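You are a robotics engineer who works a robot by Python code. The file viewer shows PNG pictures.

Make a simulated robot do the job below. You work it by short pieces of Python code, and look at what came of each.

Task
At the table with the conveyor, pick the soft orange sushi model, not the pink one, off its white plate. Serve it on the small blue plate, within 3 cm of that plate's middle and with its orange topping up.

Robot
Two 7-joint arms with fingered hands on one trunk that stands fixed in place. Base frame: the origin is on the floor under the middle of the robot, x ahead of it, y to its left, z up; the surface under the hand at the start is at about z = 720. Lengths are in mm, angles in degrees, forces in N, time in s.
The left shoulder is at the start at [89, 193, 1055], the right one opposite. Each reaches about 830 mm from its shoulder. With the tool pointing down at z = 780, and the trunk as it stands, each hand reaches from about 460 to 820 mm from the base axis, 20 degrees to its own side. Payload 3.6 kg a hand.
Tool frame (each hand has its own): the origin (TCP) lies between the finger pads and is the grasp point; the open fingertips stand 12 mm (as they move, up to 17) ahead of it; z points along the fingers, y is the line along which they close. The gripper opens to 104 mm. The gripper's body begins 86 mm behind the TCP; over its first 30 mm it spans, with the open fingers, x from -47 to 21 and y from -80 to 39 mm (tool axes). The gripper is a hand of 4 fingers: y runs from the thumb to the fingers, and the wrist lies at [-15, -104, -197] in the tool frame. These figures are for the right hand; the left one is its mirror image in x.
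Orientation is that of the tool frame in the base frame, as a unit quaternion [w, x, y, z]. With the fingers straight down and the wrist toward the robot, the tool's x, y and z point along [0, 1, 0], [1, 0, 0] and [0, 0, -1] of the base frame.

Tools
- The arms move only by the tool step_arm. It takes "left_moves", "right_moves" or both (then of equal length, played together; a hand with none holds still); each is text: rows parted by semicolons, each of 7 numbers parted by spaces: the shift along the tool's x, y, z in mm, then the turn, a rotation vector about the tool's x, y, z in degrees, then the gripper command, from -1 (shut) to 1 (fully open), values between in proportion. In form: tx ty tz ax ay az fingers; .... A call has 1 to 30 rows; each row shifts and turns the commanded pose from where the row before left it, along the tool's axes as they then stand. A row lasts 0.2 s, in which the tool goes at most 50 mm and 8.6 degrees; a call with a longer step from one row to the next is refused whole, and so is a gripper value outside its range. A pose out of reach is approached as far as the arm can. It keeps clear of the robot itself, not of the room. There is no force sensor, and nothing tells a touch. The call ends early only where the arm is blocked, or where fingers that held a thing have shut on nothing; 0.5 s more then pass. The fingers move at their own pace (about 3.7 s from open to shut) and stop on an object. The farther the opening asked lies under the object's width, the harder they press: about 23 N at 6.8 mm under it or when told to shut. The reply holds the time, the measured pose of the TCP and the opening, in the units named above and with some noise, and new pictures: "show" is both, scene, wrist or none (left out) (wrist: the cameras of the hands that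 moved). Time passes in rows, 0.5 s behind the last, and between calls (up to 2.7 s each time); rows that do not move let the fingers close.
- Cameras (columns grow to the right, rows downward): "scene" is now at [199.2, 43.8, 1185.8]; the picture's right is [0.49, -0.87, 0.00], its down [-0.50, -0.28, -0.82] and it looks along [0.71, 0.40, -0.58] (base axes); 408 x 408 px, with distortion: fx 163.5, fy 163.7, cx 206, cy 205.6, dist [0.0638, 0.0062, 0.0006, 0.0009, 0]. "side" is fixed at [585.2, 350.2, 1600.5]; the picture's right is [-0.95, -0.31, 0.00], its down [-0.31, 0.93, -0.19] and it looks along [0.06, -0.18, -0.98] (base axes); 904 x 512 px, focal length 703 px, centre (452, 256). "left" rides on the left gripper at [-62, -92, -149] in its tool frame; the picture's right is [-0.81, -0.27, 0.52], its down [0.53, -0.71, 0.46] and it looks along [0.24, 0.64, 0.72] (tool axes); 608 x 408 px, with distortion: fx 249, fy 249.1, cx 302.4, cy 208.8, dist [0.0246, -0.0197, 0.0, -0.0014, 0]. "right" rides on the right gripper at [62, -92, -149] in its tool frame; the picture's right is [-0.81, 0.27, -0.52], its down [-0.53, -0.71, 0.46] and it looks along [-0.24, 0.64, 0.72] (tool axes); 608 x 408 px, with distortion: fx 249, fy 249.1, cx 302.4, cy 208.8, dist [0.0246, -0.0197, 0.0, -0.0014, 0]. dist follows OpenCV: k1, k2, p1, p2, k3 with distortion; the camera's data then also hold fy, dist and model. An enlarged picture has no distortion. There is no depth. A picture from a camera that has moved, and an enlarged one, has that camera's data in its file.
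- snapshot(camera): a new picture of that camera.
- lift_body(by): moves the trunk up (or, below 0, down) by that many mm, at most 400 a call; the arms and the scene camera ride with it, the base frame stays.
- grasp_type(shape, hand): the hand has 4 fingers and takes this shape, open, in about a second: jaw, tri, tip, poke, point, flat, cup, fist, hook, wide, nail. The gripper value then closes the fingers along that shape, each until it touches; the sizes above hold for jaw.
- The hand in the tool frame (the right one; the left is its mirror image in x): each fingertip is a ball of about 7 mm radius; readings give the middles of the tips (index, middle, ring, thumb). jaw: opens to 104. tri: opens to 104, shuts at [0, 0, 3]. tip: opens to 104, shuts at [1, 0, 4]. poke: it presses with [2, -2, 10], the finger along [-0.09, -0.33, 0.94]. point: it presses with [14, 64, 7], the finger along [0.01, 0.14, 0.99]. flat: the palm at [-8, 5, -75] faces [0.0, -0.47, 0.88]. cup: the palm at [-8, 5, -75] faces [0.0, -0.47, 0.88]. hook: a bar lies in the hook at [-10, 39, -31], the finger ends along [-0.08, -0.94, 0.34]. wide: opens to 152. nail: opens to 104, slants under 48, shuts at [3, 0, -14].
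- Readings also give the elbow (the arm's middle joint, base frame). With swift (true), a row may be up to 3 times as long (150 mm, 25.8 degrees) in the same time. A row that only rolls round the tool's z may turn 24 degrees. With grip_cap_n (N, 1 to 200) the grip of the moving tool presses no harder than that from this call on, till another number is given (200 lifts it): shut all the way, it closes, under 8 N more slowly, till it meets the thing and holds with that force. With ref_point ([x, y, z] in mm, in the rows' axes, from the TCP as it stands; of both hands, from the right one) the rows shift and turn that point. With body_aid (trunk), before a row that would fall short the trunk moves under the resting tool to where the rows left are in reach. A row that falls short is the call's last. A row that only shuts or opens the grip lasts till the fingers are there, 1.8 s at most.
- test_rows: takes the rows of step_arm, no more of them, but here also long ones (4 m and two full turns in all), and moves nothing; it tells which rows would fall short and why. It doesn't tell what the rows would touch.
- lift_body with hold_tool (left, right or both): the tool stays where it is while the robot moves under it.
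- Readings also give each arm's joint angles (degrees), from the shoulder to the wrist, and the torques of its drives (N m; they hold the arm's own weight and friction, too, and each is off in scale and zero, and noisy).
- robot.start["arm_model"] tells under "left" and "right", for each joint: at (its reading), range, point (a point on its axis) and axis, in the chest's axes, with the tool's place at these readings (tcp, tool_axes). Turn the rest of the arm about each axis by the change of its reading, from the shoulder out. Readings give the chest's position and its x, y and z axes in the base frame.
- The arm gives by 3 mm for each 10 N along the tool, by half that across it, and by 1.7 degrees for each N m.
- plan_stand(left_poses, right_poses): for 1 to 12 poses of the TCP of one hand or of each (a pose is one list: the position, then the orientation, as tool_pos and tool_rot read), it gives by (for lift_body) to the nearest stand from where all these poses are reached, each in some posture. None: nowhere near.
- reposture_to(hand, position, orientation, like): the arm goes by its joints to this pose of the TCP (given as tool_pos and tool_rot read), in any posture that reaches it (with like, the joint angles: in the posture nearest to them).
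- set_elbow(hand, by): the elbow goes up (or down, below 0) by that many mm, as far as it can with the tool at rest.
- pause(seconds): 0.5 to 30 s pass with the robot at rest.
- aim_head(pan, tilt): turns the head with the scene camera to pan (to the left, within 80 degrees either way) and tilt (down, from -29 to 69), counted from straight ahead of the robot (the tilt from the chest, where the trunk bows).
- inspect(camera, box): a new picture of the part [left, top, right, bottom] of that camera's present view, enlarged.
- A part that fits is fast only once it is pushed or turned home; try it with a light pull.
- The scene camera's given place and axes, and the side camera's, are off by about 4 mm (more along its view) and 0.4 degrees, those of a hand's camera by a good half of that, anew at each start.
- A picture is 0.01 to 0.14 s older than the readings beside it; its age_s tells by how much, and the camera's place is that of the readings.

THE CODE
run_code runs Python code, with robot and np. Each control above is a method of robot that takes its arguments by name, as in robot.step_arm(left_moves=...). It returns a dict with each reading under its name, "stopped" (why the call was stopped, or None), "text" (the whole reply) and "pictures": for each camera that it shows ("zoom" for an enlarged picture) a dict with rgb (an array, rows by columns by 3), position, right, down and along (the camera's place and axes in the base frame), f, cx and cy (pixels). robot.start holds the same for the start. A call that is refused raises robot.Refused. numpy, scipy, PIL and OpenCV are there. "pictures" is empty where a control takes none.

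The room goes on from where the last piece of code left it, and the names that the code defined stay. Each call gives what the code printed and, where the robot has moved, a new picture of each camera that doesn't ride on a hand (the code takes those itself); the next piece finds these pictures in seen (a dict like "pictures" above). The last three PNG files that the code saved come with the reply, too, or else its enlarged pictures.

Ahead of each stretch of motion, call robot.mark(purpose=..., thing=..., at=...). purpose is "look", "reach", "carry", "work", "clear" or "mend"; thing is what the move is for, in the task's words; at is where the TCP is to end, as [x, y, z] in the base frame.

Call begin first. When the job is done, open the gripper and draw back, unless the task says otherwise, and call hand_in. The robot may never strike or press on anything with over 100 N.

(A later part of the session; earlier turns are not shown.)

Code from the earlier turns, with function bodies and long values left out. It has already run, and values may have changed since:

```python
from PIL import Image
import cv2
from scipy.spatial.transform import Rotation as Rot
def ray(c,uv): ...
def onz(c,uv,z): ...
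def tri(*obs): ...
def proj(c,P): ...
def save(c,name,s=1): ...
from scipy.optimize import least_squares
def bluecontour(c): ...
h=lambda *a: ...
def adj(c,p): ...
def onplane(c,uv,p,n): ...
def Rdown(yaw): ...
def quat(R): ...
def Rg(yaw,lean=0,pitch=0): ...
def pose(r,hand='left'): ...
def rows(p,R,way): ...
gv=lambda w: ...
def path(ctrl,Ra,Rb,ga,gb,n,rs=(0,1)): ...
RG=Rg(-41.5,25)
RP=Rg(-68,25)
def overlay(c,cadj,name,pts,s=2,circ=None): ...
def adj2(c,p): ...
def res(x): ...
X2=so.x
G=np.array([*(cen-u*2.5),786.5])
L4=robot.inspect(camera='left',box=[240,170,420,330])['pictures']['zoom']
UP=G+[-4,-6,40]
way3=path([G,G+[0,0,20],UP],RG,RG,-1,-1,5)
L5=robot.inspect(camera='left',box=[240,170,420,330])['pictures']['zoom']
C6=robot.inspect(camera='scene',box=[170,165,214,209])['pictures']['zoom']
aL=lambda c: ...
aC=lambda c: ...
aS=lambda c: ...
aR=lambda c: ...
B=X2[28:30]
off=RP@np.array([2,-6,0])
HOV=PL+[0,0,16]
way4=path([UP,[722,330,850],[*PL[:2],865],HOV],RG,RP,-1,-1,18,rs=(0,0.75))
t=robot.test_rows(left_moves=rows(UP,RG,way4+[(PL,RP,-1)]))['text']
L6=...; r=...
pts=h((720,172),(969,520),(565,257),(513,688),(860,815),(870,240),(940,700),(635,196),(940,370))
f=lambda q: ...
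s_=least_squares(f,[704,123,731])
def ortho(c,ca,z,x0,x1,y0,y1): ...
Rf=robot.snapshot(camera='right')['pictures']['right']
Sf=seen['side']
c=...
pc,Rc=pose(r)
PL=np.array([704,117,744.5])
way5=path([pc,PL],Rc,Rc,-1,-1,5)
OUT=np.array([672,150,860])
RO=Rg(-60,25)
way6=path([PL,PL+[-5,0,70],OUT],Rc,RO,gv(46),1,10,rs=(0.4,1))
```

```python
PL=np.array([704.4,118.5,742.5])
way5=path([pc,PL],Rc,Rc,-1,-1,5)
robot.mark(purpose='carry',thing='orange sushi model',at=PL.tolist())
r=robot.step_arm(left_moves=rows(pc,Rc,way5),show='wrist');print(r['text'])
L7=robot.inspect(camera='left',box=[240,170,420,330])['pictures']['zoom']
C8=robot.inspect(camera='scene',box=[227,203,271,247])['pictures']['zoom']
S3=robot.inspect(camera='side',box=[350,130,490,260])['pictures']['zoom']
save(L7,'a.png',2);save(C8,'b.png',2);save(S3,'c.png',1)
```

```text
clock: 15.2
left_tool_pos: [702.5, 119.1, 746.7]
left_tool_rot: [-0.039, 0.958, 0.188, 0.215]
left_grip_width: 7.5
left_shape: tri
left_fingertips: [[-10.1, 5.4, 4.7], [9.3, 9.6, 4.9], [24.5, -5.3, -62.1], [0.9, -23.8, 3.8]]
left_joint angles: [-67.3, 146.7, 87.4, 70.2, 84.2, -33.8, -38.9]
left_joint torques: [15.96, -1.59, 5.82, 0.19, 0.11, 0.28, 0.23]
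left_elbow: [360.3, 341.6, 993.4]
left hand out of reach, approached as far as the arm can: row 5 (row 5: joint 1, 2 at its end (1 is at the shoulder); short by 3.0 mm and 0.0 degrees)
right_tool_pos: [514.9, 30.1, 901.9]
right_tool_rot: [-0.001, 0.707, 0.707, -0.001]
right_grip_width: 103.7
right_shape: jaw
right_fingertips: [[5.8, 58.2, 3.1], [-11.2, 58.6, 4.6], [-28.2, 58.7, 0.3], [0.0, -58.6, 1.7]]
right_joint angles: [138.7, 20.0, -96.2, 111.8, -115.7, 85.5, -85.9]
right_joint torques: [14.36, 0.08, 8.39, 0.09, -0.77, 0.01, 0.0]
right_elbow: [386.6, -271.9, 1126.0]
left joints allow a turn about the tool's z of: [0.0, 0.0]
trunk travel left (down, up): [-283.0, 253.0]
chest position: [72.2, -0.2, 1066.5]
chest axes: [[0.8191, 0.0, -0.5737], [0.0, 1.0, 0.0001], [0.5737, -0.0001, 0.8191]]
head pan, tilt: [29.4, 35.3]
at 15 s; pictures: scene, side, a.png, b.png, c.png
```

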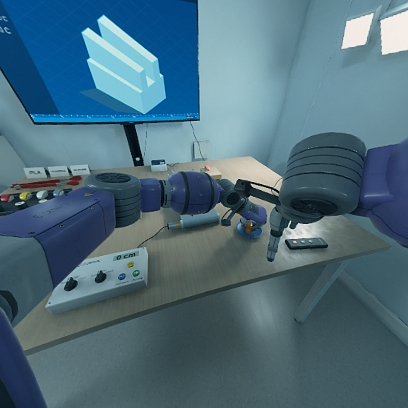

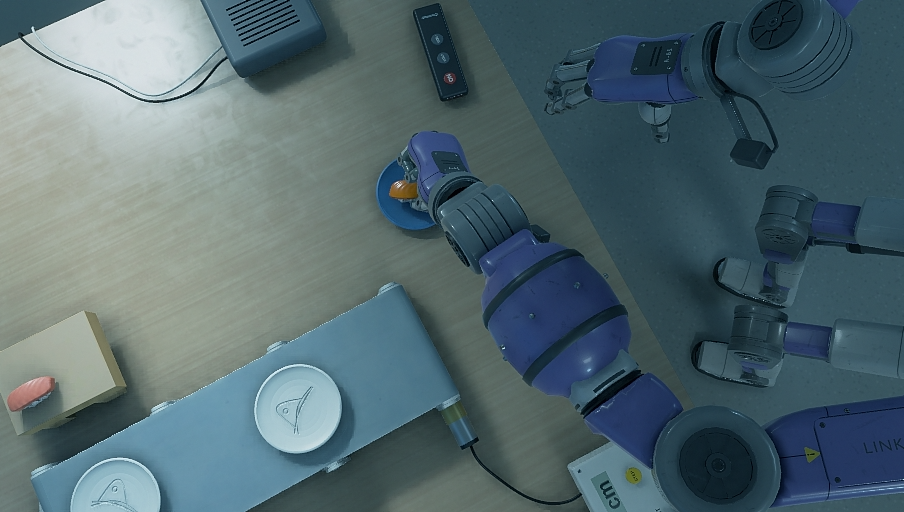

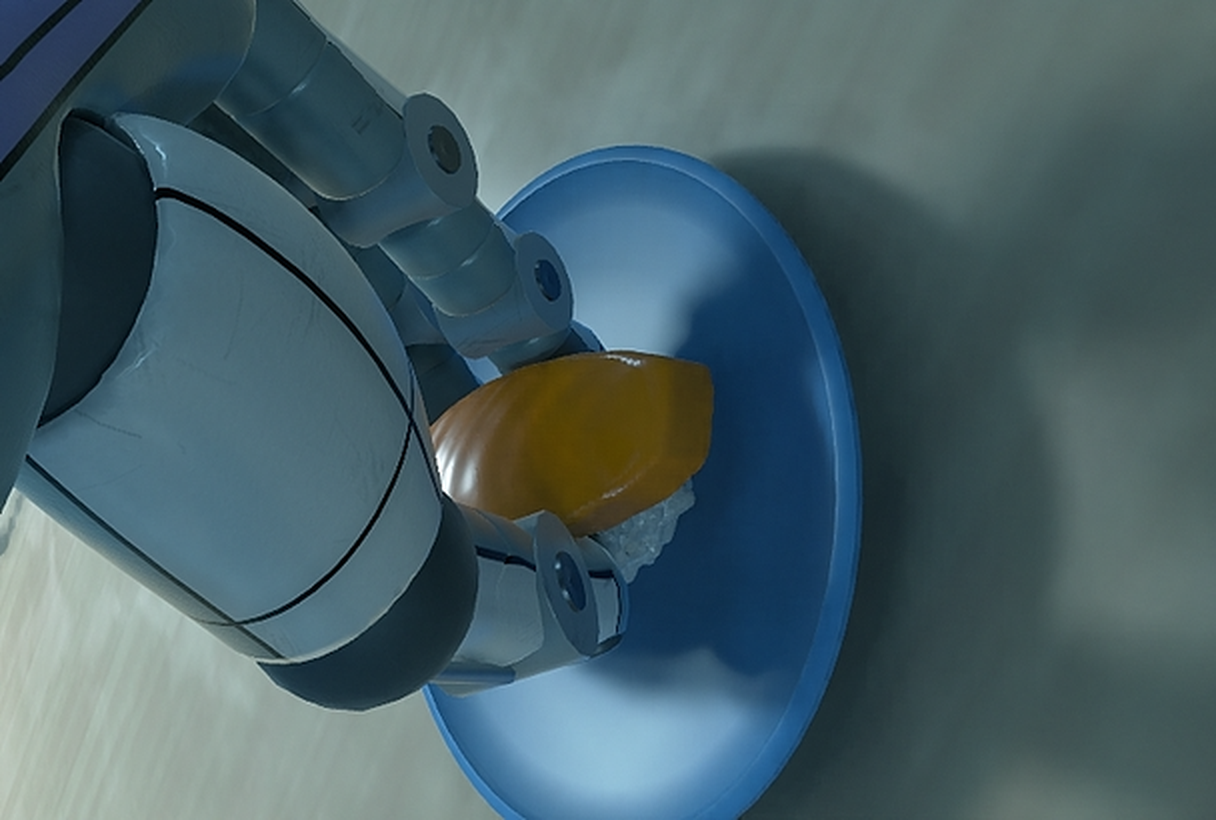

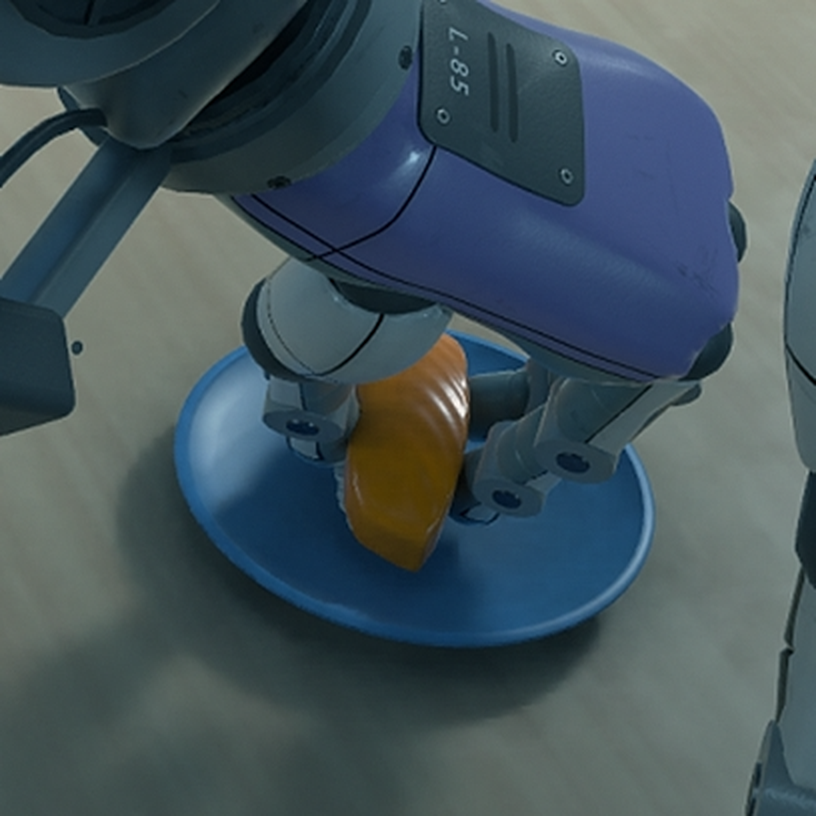

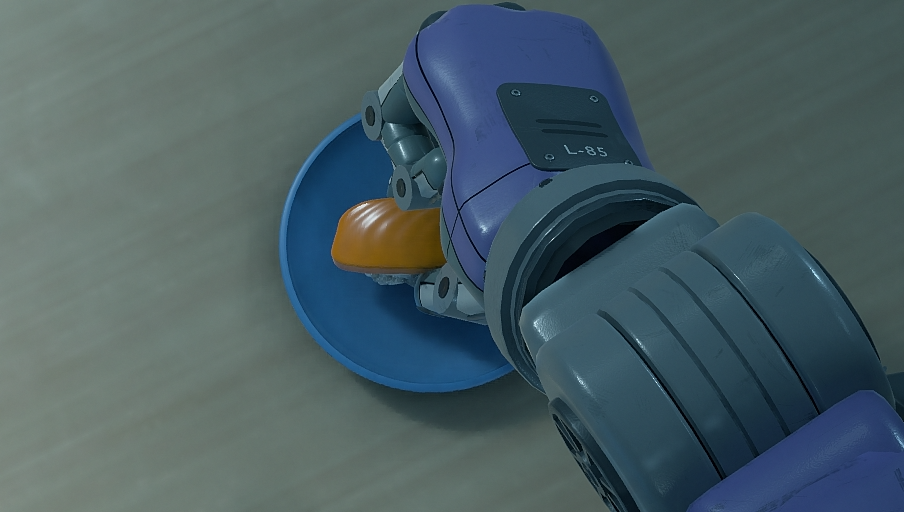

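```python
pc,Rc=pose(r)
d=np.abs(L7['rgb'].astype(float)-L6['rgb']).mean(2)
def omask(c):
    a=c['rgb'].astype(float);return (a[...,0]-a[...,2])>15
for c in (L4,L5,L6,L7):
    yy,xx=np.nonzero(omask(c)[:,200:]);print(yy.min(),yy.max(),xx.max(),yy.mean().round(2),xx.mean().round(2))
AM=robot.start['arm_model']['left']
def fk(q,r):
    Rr=np.eye(3);t=np.zeros(3)
    for i in range(7):
        Ri=Rot.from_rotvec(np.array(AM['axis'][i])*np.radians(q[i]-AM['at'][i])).as_matrix();pt=np.array(AM['point'][i])
        t=t+Rr@(pt-Ri@pt);Rr=Rr@Ri
    C=np.array(r['chest axes']).T
    return np.array(r['chest position'])+C@(Rr@np.array(AM['tcp'])+t),C@Rr@np.array(AM['tool_axes']).T
q0=np.array(r['left_joint angles']);pf,Rf_=fk(q0,r);print(pf)
for dy in (-10,-6,-3,0,3,6,10):
  for sh in ([0,0],[4,3]):
    Rz=Rot.from_euler('z',dy,degrees=True).as_matrix();dp=np.array([*sh,-4.])
    def e(q):
        p,R=fk(q,r);return np.r_[p-pf-dp,5*Rot.from_matrix(R@(Rz@Rf_).T).as_rotvec(degrees=True),q[1]-146.7]
    print(dy,sh,least_squares(e,q0).x,robot.test_rows(left_moves=rows(pc,Rc,[(pc+dp,Rz@Rc,-1)]))['text'].split('\n')[0][:130])
```

```text
175 265 155 219.13 88.35
175 265 156 219.0 88.67
176 265 155 217.82 92.48
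176 264 155 217.94 91.45
[703.03 119.   745.91]
-10 [0, 0] [-68.81 147.6   90.01  64.36 100.93 -36.86 -64.09] every row is in reach
-10 [4, 3] [-68.71 148.08  90.01  62.71 102.49 -37.17 -65.98] left hand would fall short: row 1 (row 1: joint 1, 2 at its end (1 is at the shoulder); short by 4.0 mm and 5.0 degrees; another p
-6 [0, 0] [-68.96 147.16  90.01  66.76  93.85 -35.47 -54.42] every row is in reach
-6 [4, 3] [-68.86 147.59  90.01  65.18  95.49 -35.64 -56.38] left hand would fall short: row 1 (row 1: joint 1, 2 at its end (1 is at the shoulder); short by 4.0 mm and 3.0 degrees; another p
-3 [0, 0] [-69.07 146.95  90.01  68.38  88.27 -34.9  -46.94] every row is in reach
-3 [4, 3] [-68.96 147.35  90.01  66.85  89.95 -34.95 -48.92] left hand would fall short: row 1 (row 1: joint 1, 2 at its end (1 is at the shoulder); short by 4.0 mm and 2.0 degrees; another p
0 [0, 0] [-69.17 146.84  90.01  69.84  82.62 -34.72 -39.42] every row is in reach
0 [4, 3] [-69.06 147.21  90.01  68.35  84.3  -34.67 -41.38] every row is in reach
3 [0, 0] [-69.26 146.84  90.    71.15  77.06 -34.95 -32.  ] every row is in reach
3 [4, 3] [-69.16 147.18  90.01  69.7   78.69 -34.79 -33.91] every row is in reach
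6 [0, 0] [-69.35 146.93  90.    72.31  71.71 -35.56 -24.81] every row is in reach
6 [4, 3] [-69.25 147.25  90.    70.9   73.27 -35.3  -26.64] every row is in reach
10 [0, 0] [-69.46 147.19  90.    73.62  65.1  -36.89 -15.77] left hand would fall short: row 1 (row 1: joint 1, 2 at its end (1 is at the shoulder); short by 2.0 mm and 4.0 degrees; another p
10 [4, 3] [-69.35 147.48  90.    72.26  66.53 -36.52 -17.46] left hand would fall short: row 1 (row 1: joint 1, 2 at its end (1 is at the shoulder); short by 4.0 mm and 5.0 degrees; another p
at 15 s; pictures: scene, side
```

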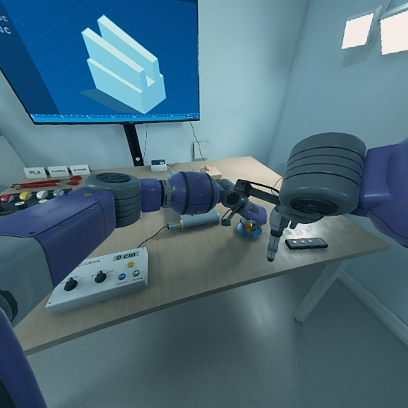

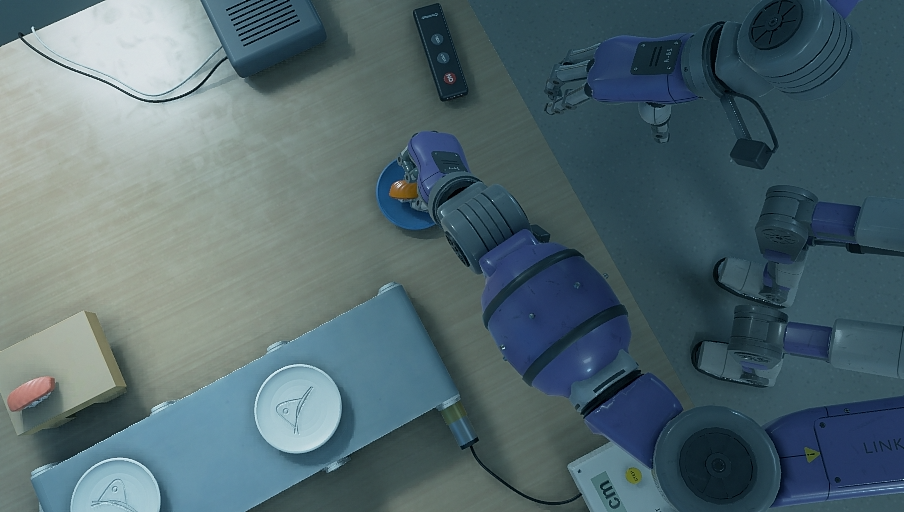

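```python
tiles=[]
for c in (L4,L5,L6,L7):
    t=c['rgb'][225:305,285:365].astype(float);t=np.clip(t*(110/t[35:45,35:45].mean()),0,255).astype(np.uint8)
    t=cv2.resize(t,None,fx=6,fy=6,interpolation=cv2.INTER_CUBIC)
    for k in range(0,480,60):t[k,::4]=255;t[::4,k]=255
    tiles.append(t)
Image.fromarray(np.vstack([np.hstack(tiles[:2]),np.hstack(tiles[2:])])).save('a.png')
```

```text
at 15 s; pictures: a.png
```

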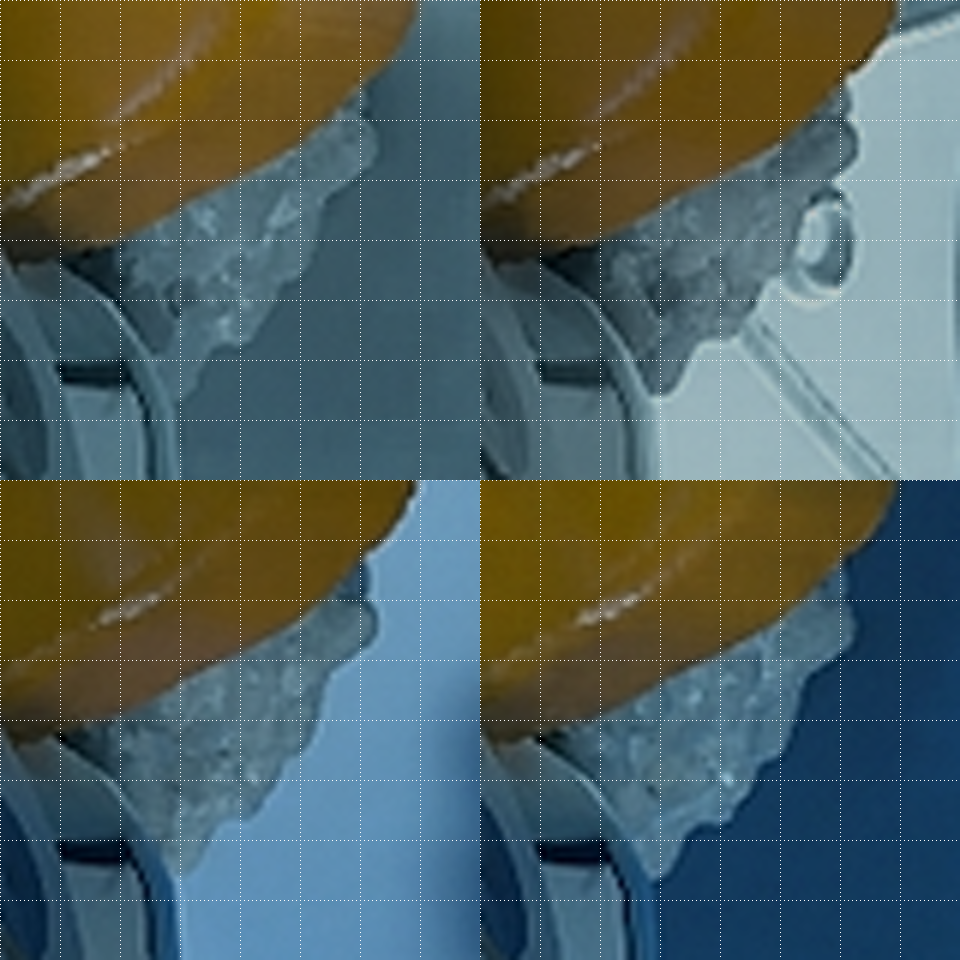

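```python
OUT=np.array([650,185,880]);RO=Rg(-60,25)
way6=[(pc,Rc,gv(54))]+path([pc,pc+[0,0,60],pc+[-5,0,105],OUT],Rc,RO,gv(54),gv(80),11,rs=(0.4,1))
for w in way6:print(w[0],round((w[2]+1)*52))
t=robot.test_rows(left_moves=rows(pc,Rc,way6))['text'];print(t)
if t.startswith('every row'):
    robot.mark(purpose='clear',thing='orange sushi model',at=OUT.tolist())
    r=robot.step_arm(left_moves=rows(pc,Rc,way6),show='wrist');print(r['text'])
    C9=robot.inspect(camera='scene',box=[227,203,271,247])['pictures']['zoom']
    S4=robot.inspect(camera='side',box=[350,130,490,260])['pictures']['zoom']
    save(r['pictures']['left'],'a.png',2);save(C9,'b.png',2);save(S4,'c.png',1)
```

```text
[702.5 119.1 746.7] 54
[702.49 119.1  750.74] 57
[702.37 119.14 761.82] 60
[701.75 119.51 778.36] 63
[699.87 121.13 798.66] 65
[695.48 125.73 820.53] 68
[687.72 134.9  840.75] 71
[677.57 147.78 856.52] 74
[667.16 161.54 867.49] 77
[658.29 173.57 874.59] 80
[652.23 181.91 878.64] 80
[650. 185. 880.] 80
every row is in reach
left fingertips at the last pose, as now bent (base frame): [[647.0, 177.0, 869.0], [664.0, 182.0, 877.0], [645.0, 188.0, 944.0], [641.0, 207.0, 874.0]]
clock: 18.8
left_tool_pos: [651.2, 184.0, 878.2]
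left_tool_rot: [-0.056, 0.944, 0.25, 0.207]
left_grip_width: 82.7
left_shape: tri
left_fingertips: [[-8.0, 47.2, 4.4], [8.2, 46.4, 4.2], [25.0, -6.7, -55.5], [0.6, -47.9, 3.2]]
left_joint angles: [-44.4, 129.9, 76.7, 94.0, 84.4, -42.2, -20.2]
left_joint torques: [15.98, 0.95, 7.97, -1.22, 0.12, 0.6, 0.11]
left_elbow: [309.0, 411.8, 1089.0]
right_tool_pos: [515.2, 30.2, 901.7]
right_tool_rot: [-0.001, 0.707, 0.707, -0.001]
right_grip_width: 103.7
right_shape: jaw
right_fingertips: [[5.8, 58.2, 3.1], [-11.2, 58.6, 4.6], [-28.2, 58.7, 0.3], [0.0, -58.6, 1.7]]
right_joint angles: [138.8, 20.0, -96.1, 111.8, -115.6, 85.6, -85.9]
right_joint torques: [14.9, 0.09, 8.32, 0.2, -0.77, 0.06, 0.01]
right_elbow: [386.6, -271.9, 1126.0]
left joints allow a turn about the tool's z of: [50.0, -100.0]
trunk travel left (down, up): [-283.0, 253.0]
chest position: [73.0, 0.0, 1066.1]
chest axes: [[0.8184, -0.0001, -0.5746], [0.0, 1.0, -0.0001], [0.5746, 0.0001, 0.8184]]
head pan, tilt: [29.4, 35.3]
at 19 s; pictures: scene, side, a.png, b.png, c.png
```

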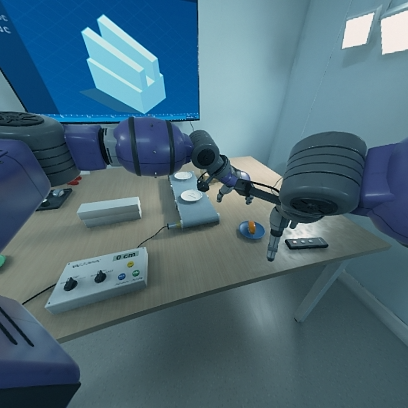

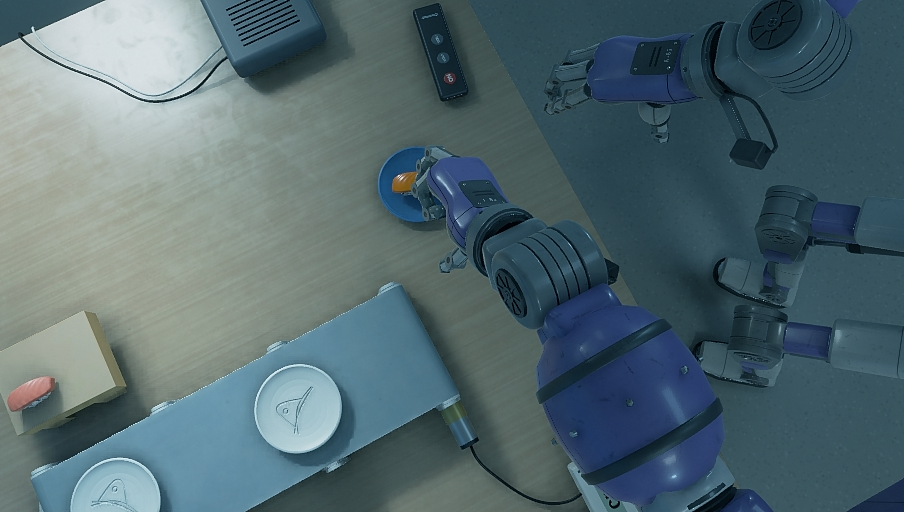

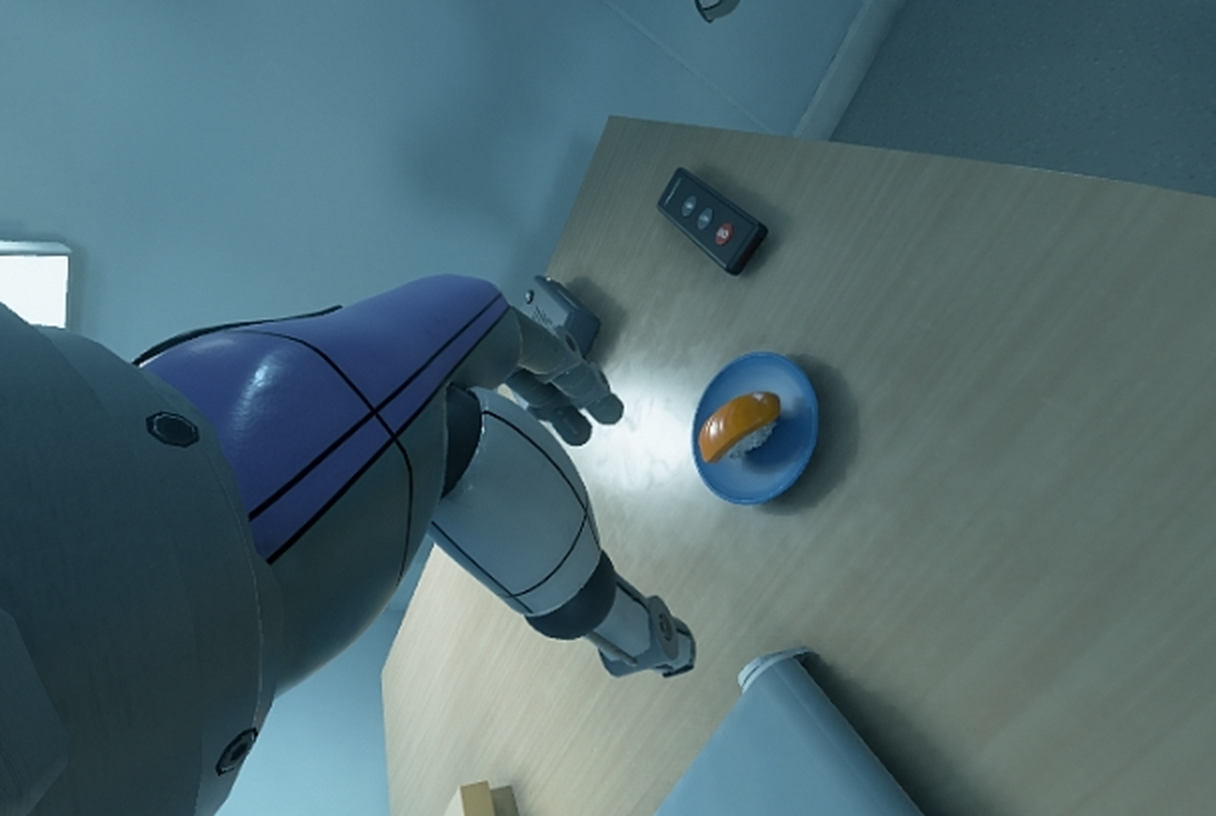

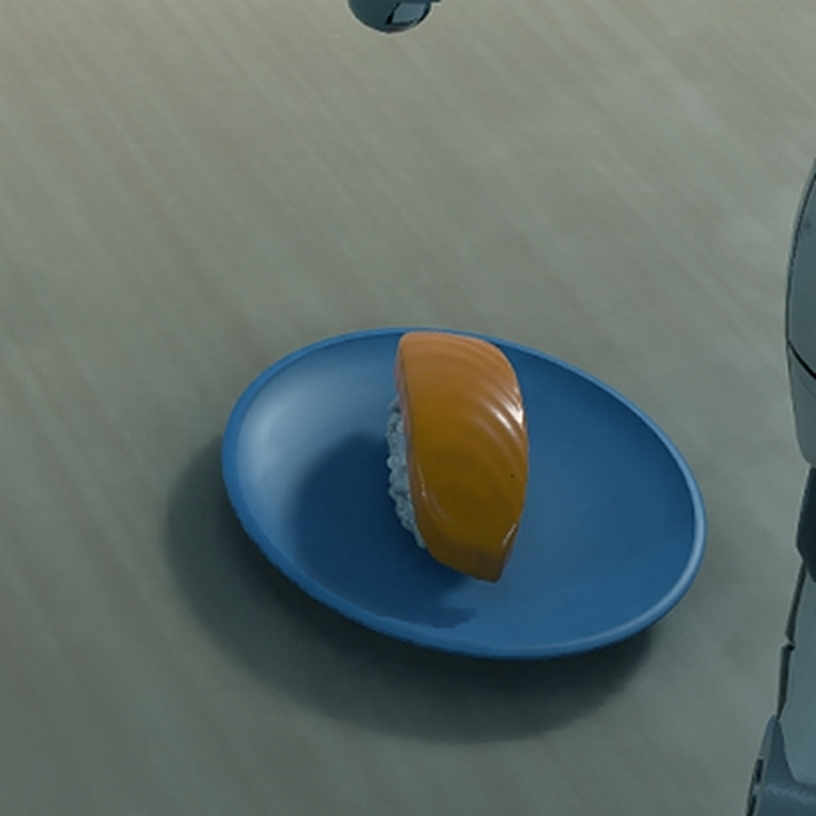

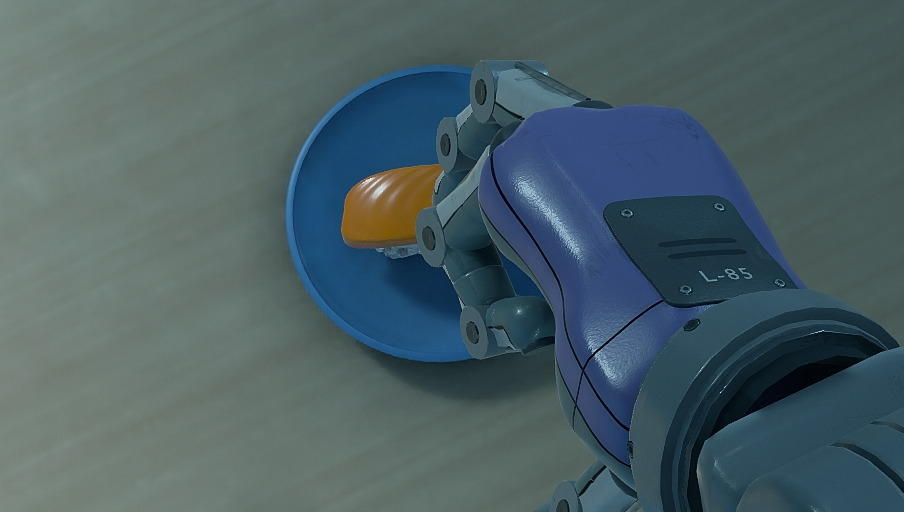

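```python
R4=robot.inspect(camera='right',box=[175,125,303,212])['pictures']['zoom']
L8=robot.inspect(camera='left',box=[320,165,440,265])['pictures']['zoom']
def ocen(c):
    yy,xx=np.nonzero(omask(c)&((c['rgb'][...,0].astype(int)-c['rgb'][...,1])>12));return xx.mean()+.5,yy.mean()+.5
sp=tri((aC(C9),ocen(C9)),(aR(R4),ocen(R4)),(aL(L8),ocen(L8)));print('topping',sp)
pts=[(286,215),(440,65),(440,361),(330,109),(333,320)]
pl=least_squares(lambda q:[np.linalg.norm(onz(aS(S4),uv,731.6)[:2]-q)-50.6 for uv in pts],[704,115]).x
print('plate',pl,'moved',np.linalg.norm(pl-B),'sushi off middle',np.linalg.norm(sp[0][:2]-pl))
_=robot.inspect(camera='scene',box=[30,150,240,320])
```

```text
topping (array([709.97, 115.24, 738.16]), [0.2, 0.5, 0.2])
plate [704.8  112.72] moved 10.663022411897238 sushi off middle 5.75938848634014
at 19 s; pictures: 084_zoom.png, 085_zoom.png, 086_zoom.png
```

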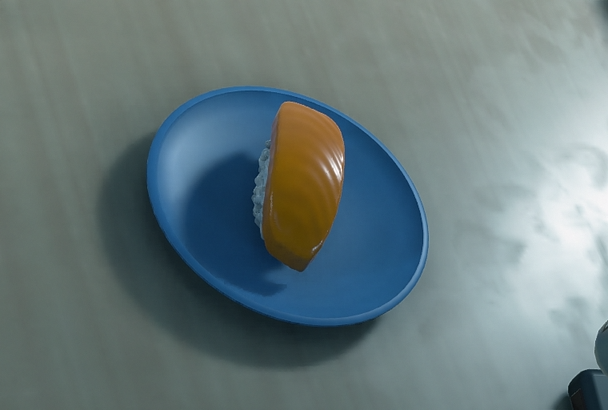

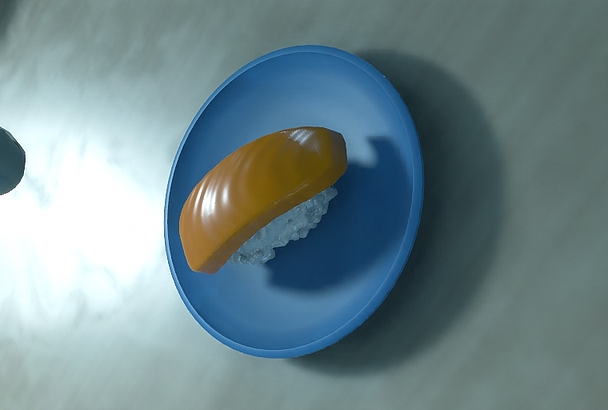

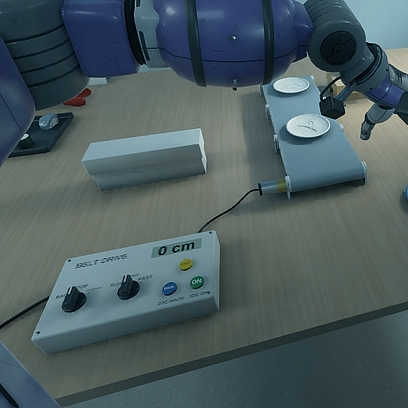

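Request:
hand_in()

```text
Handed in.
```

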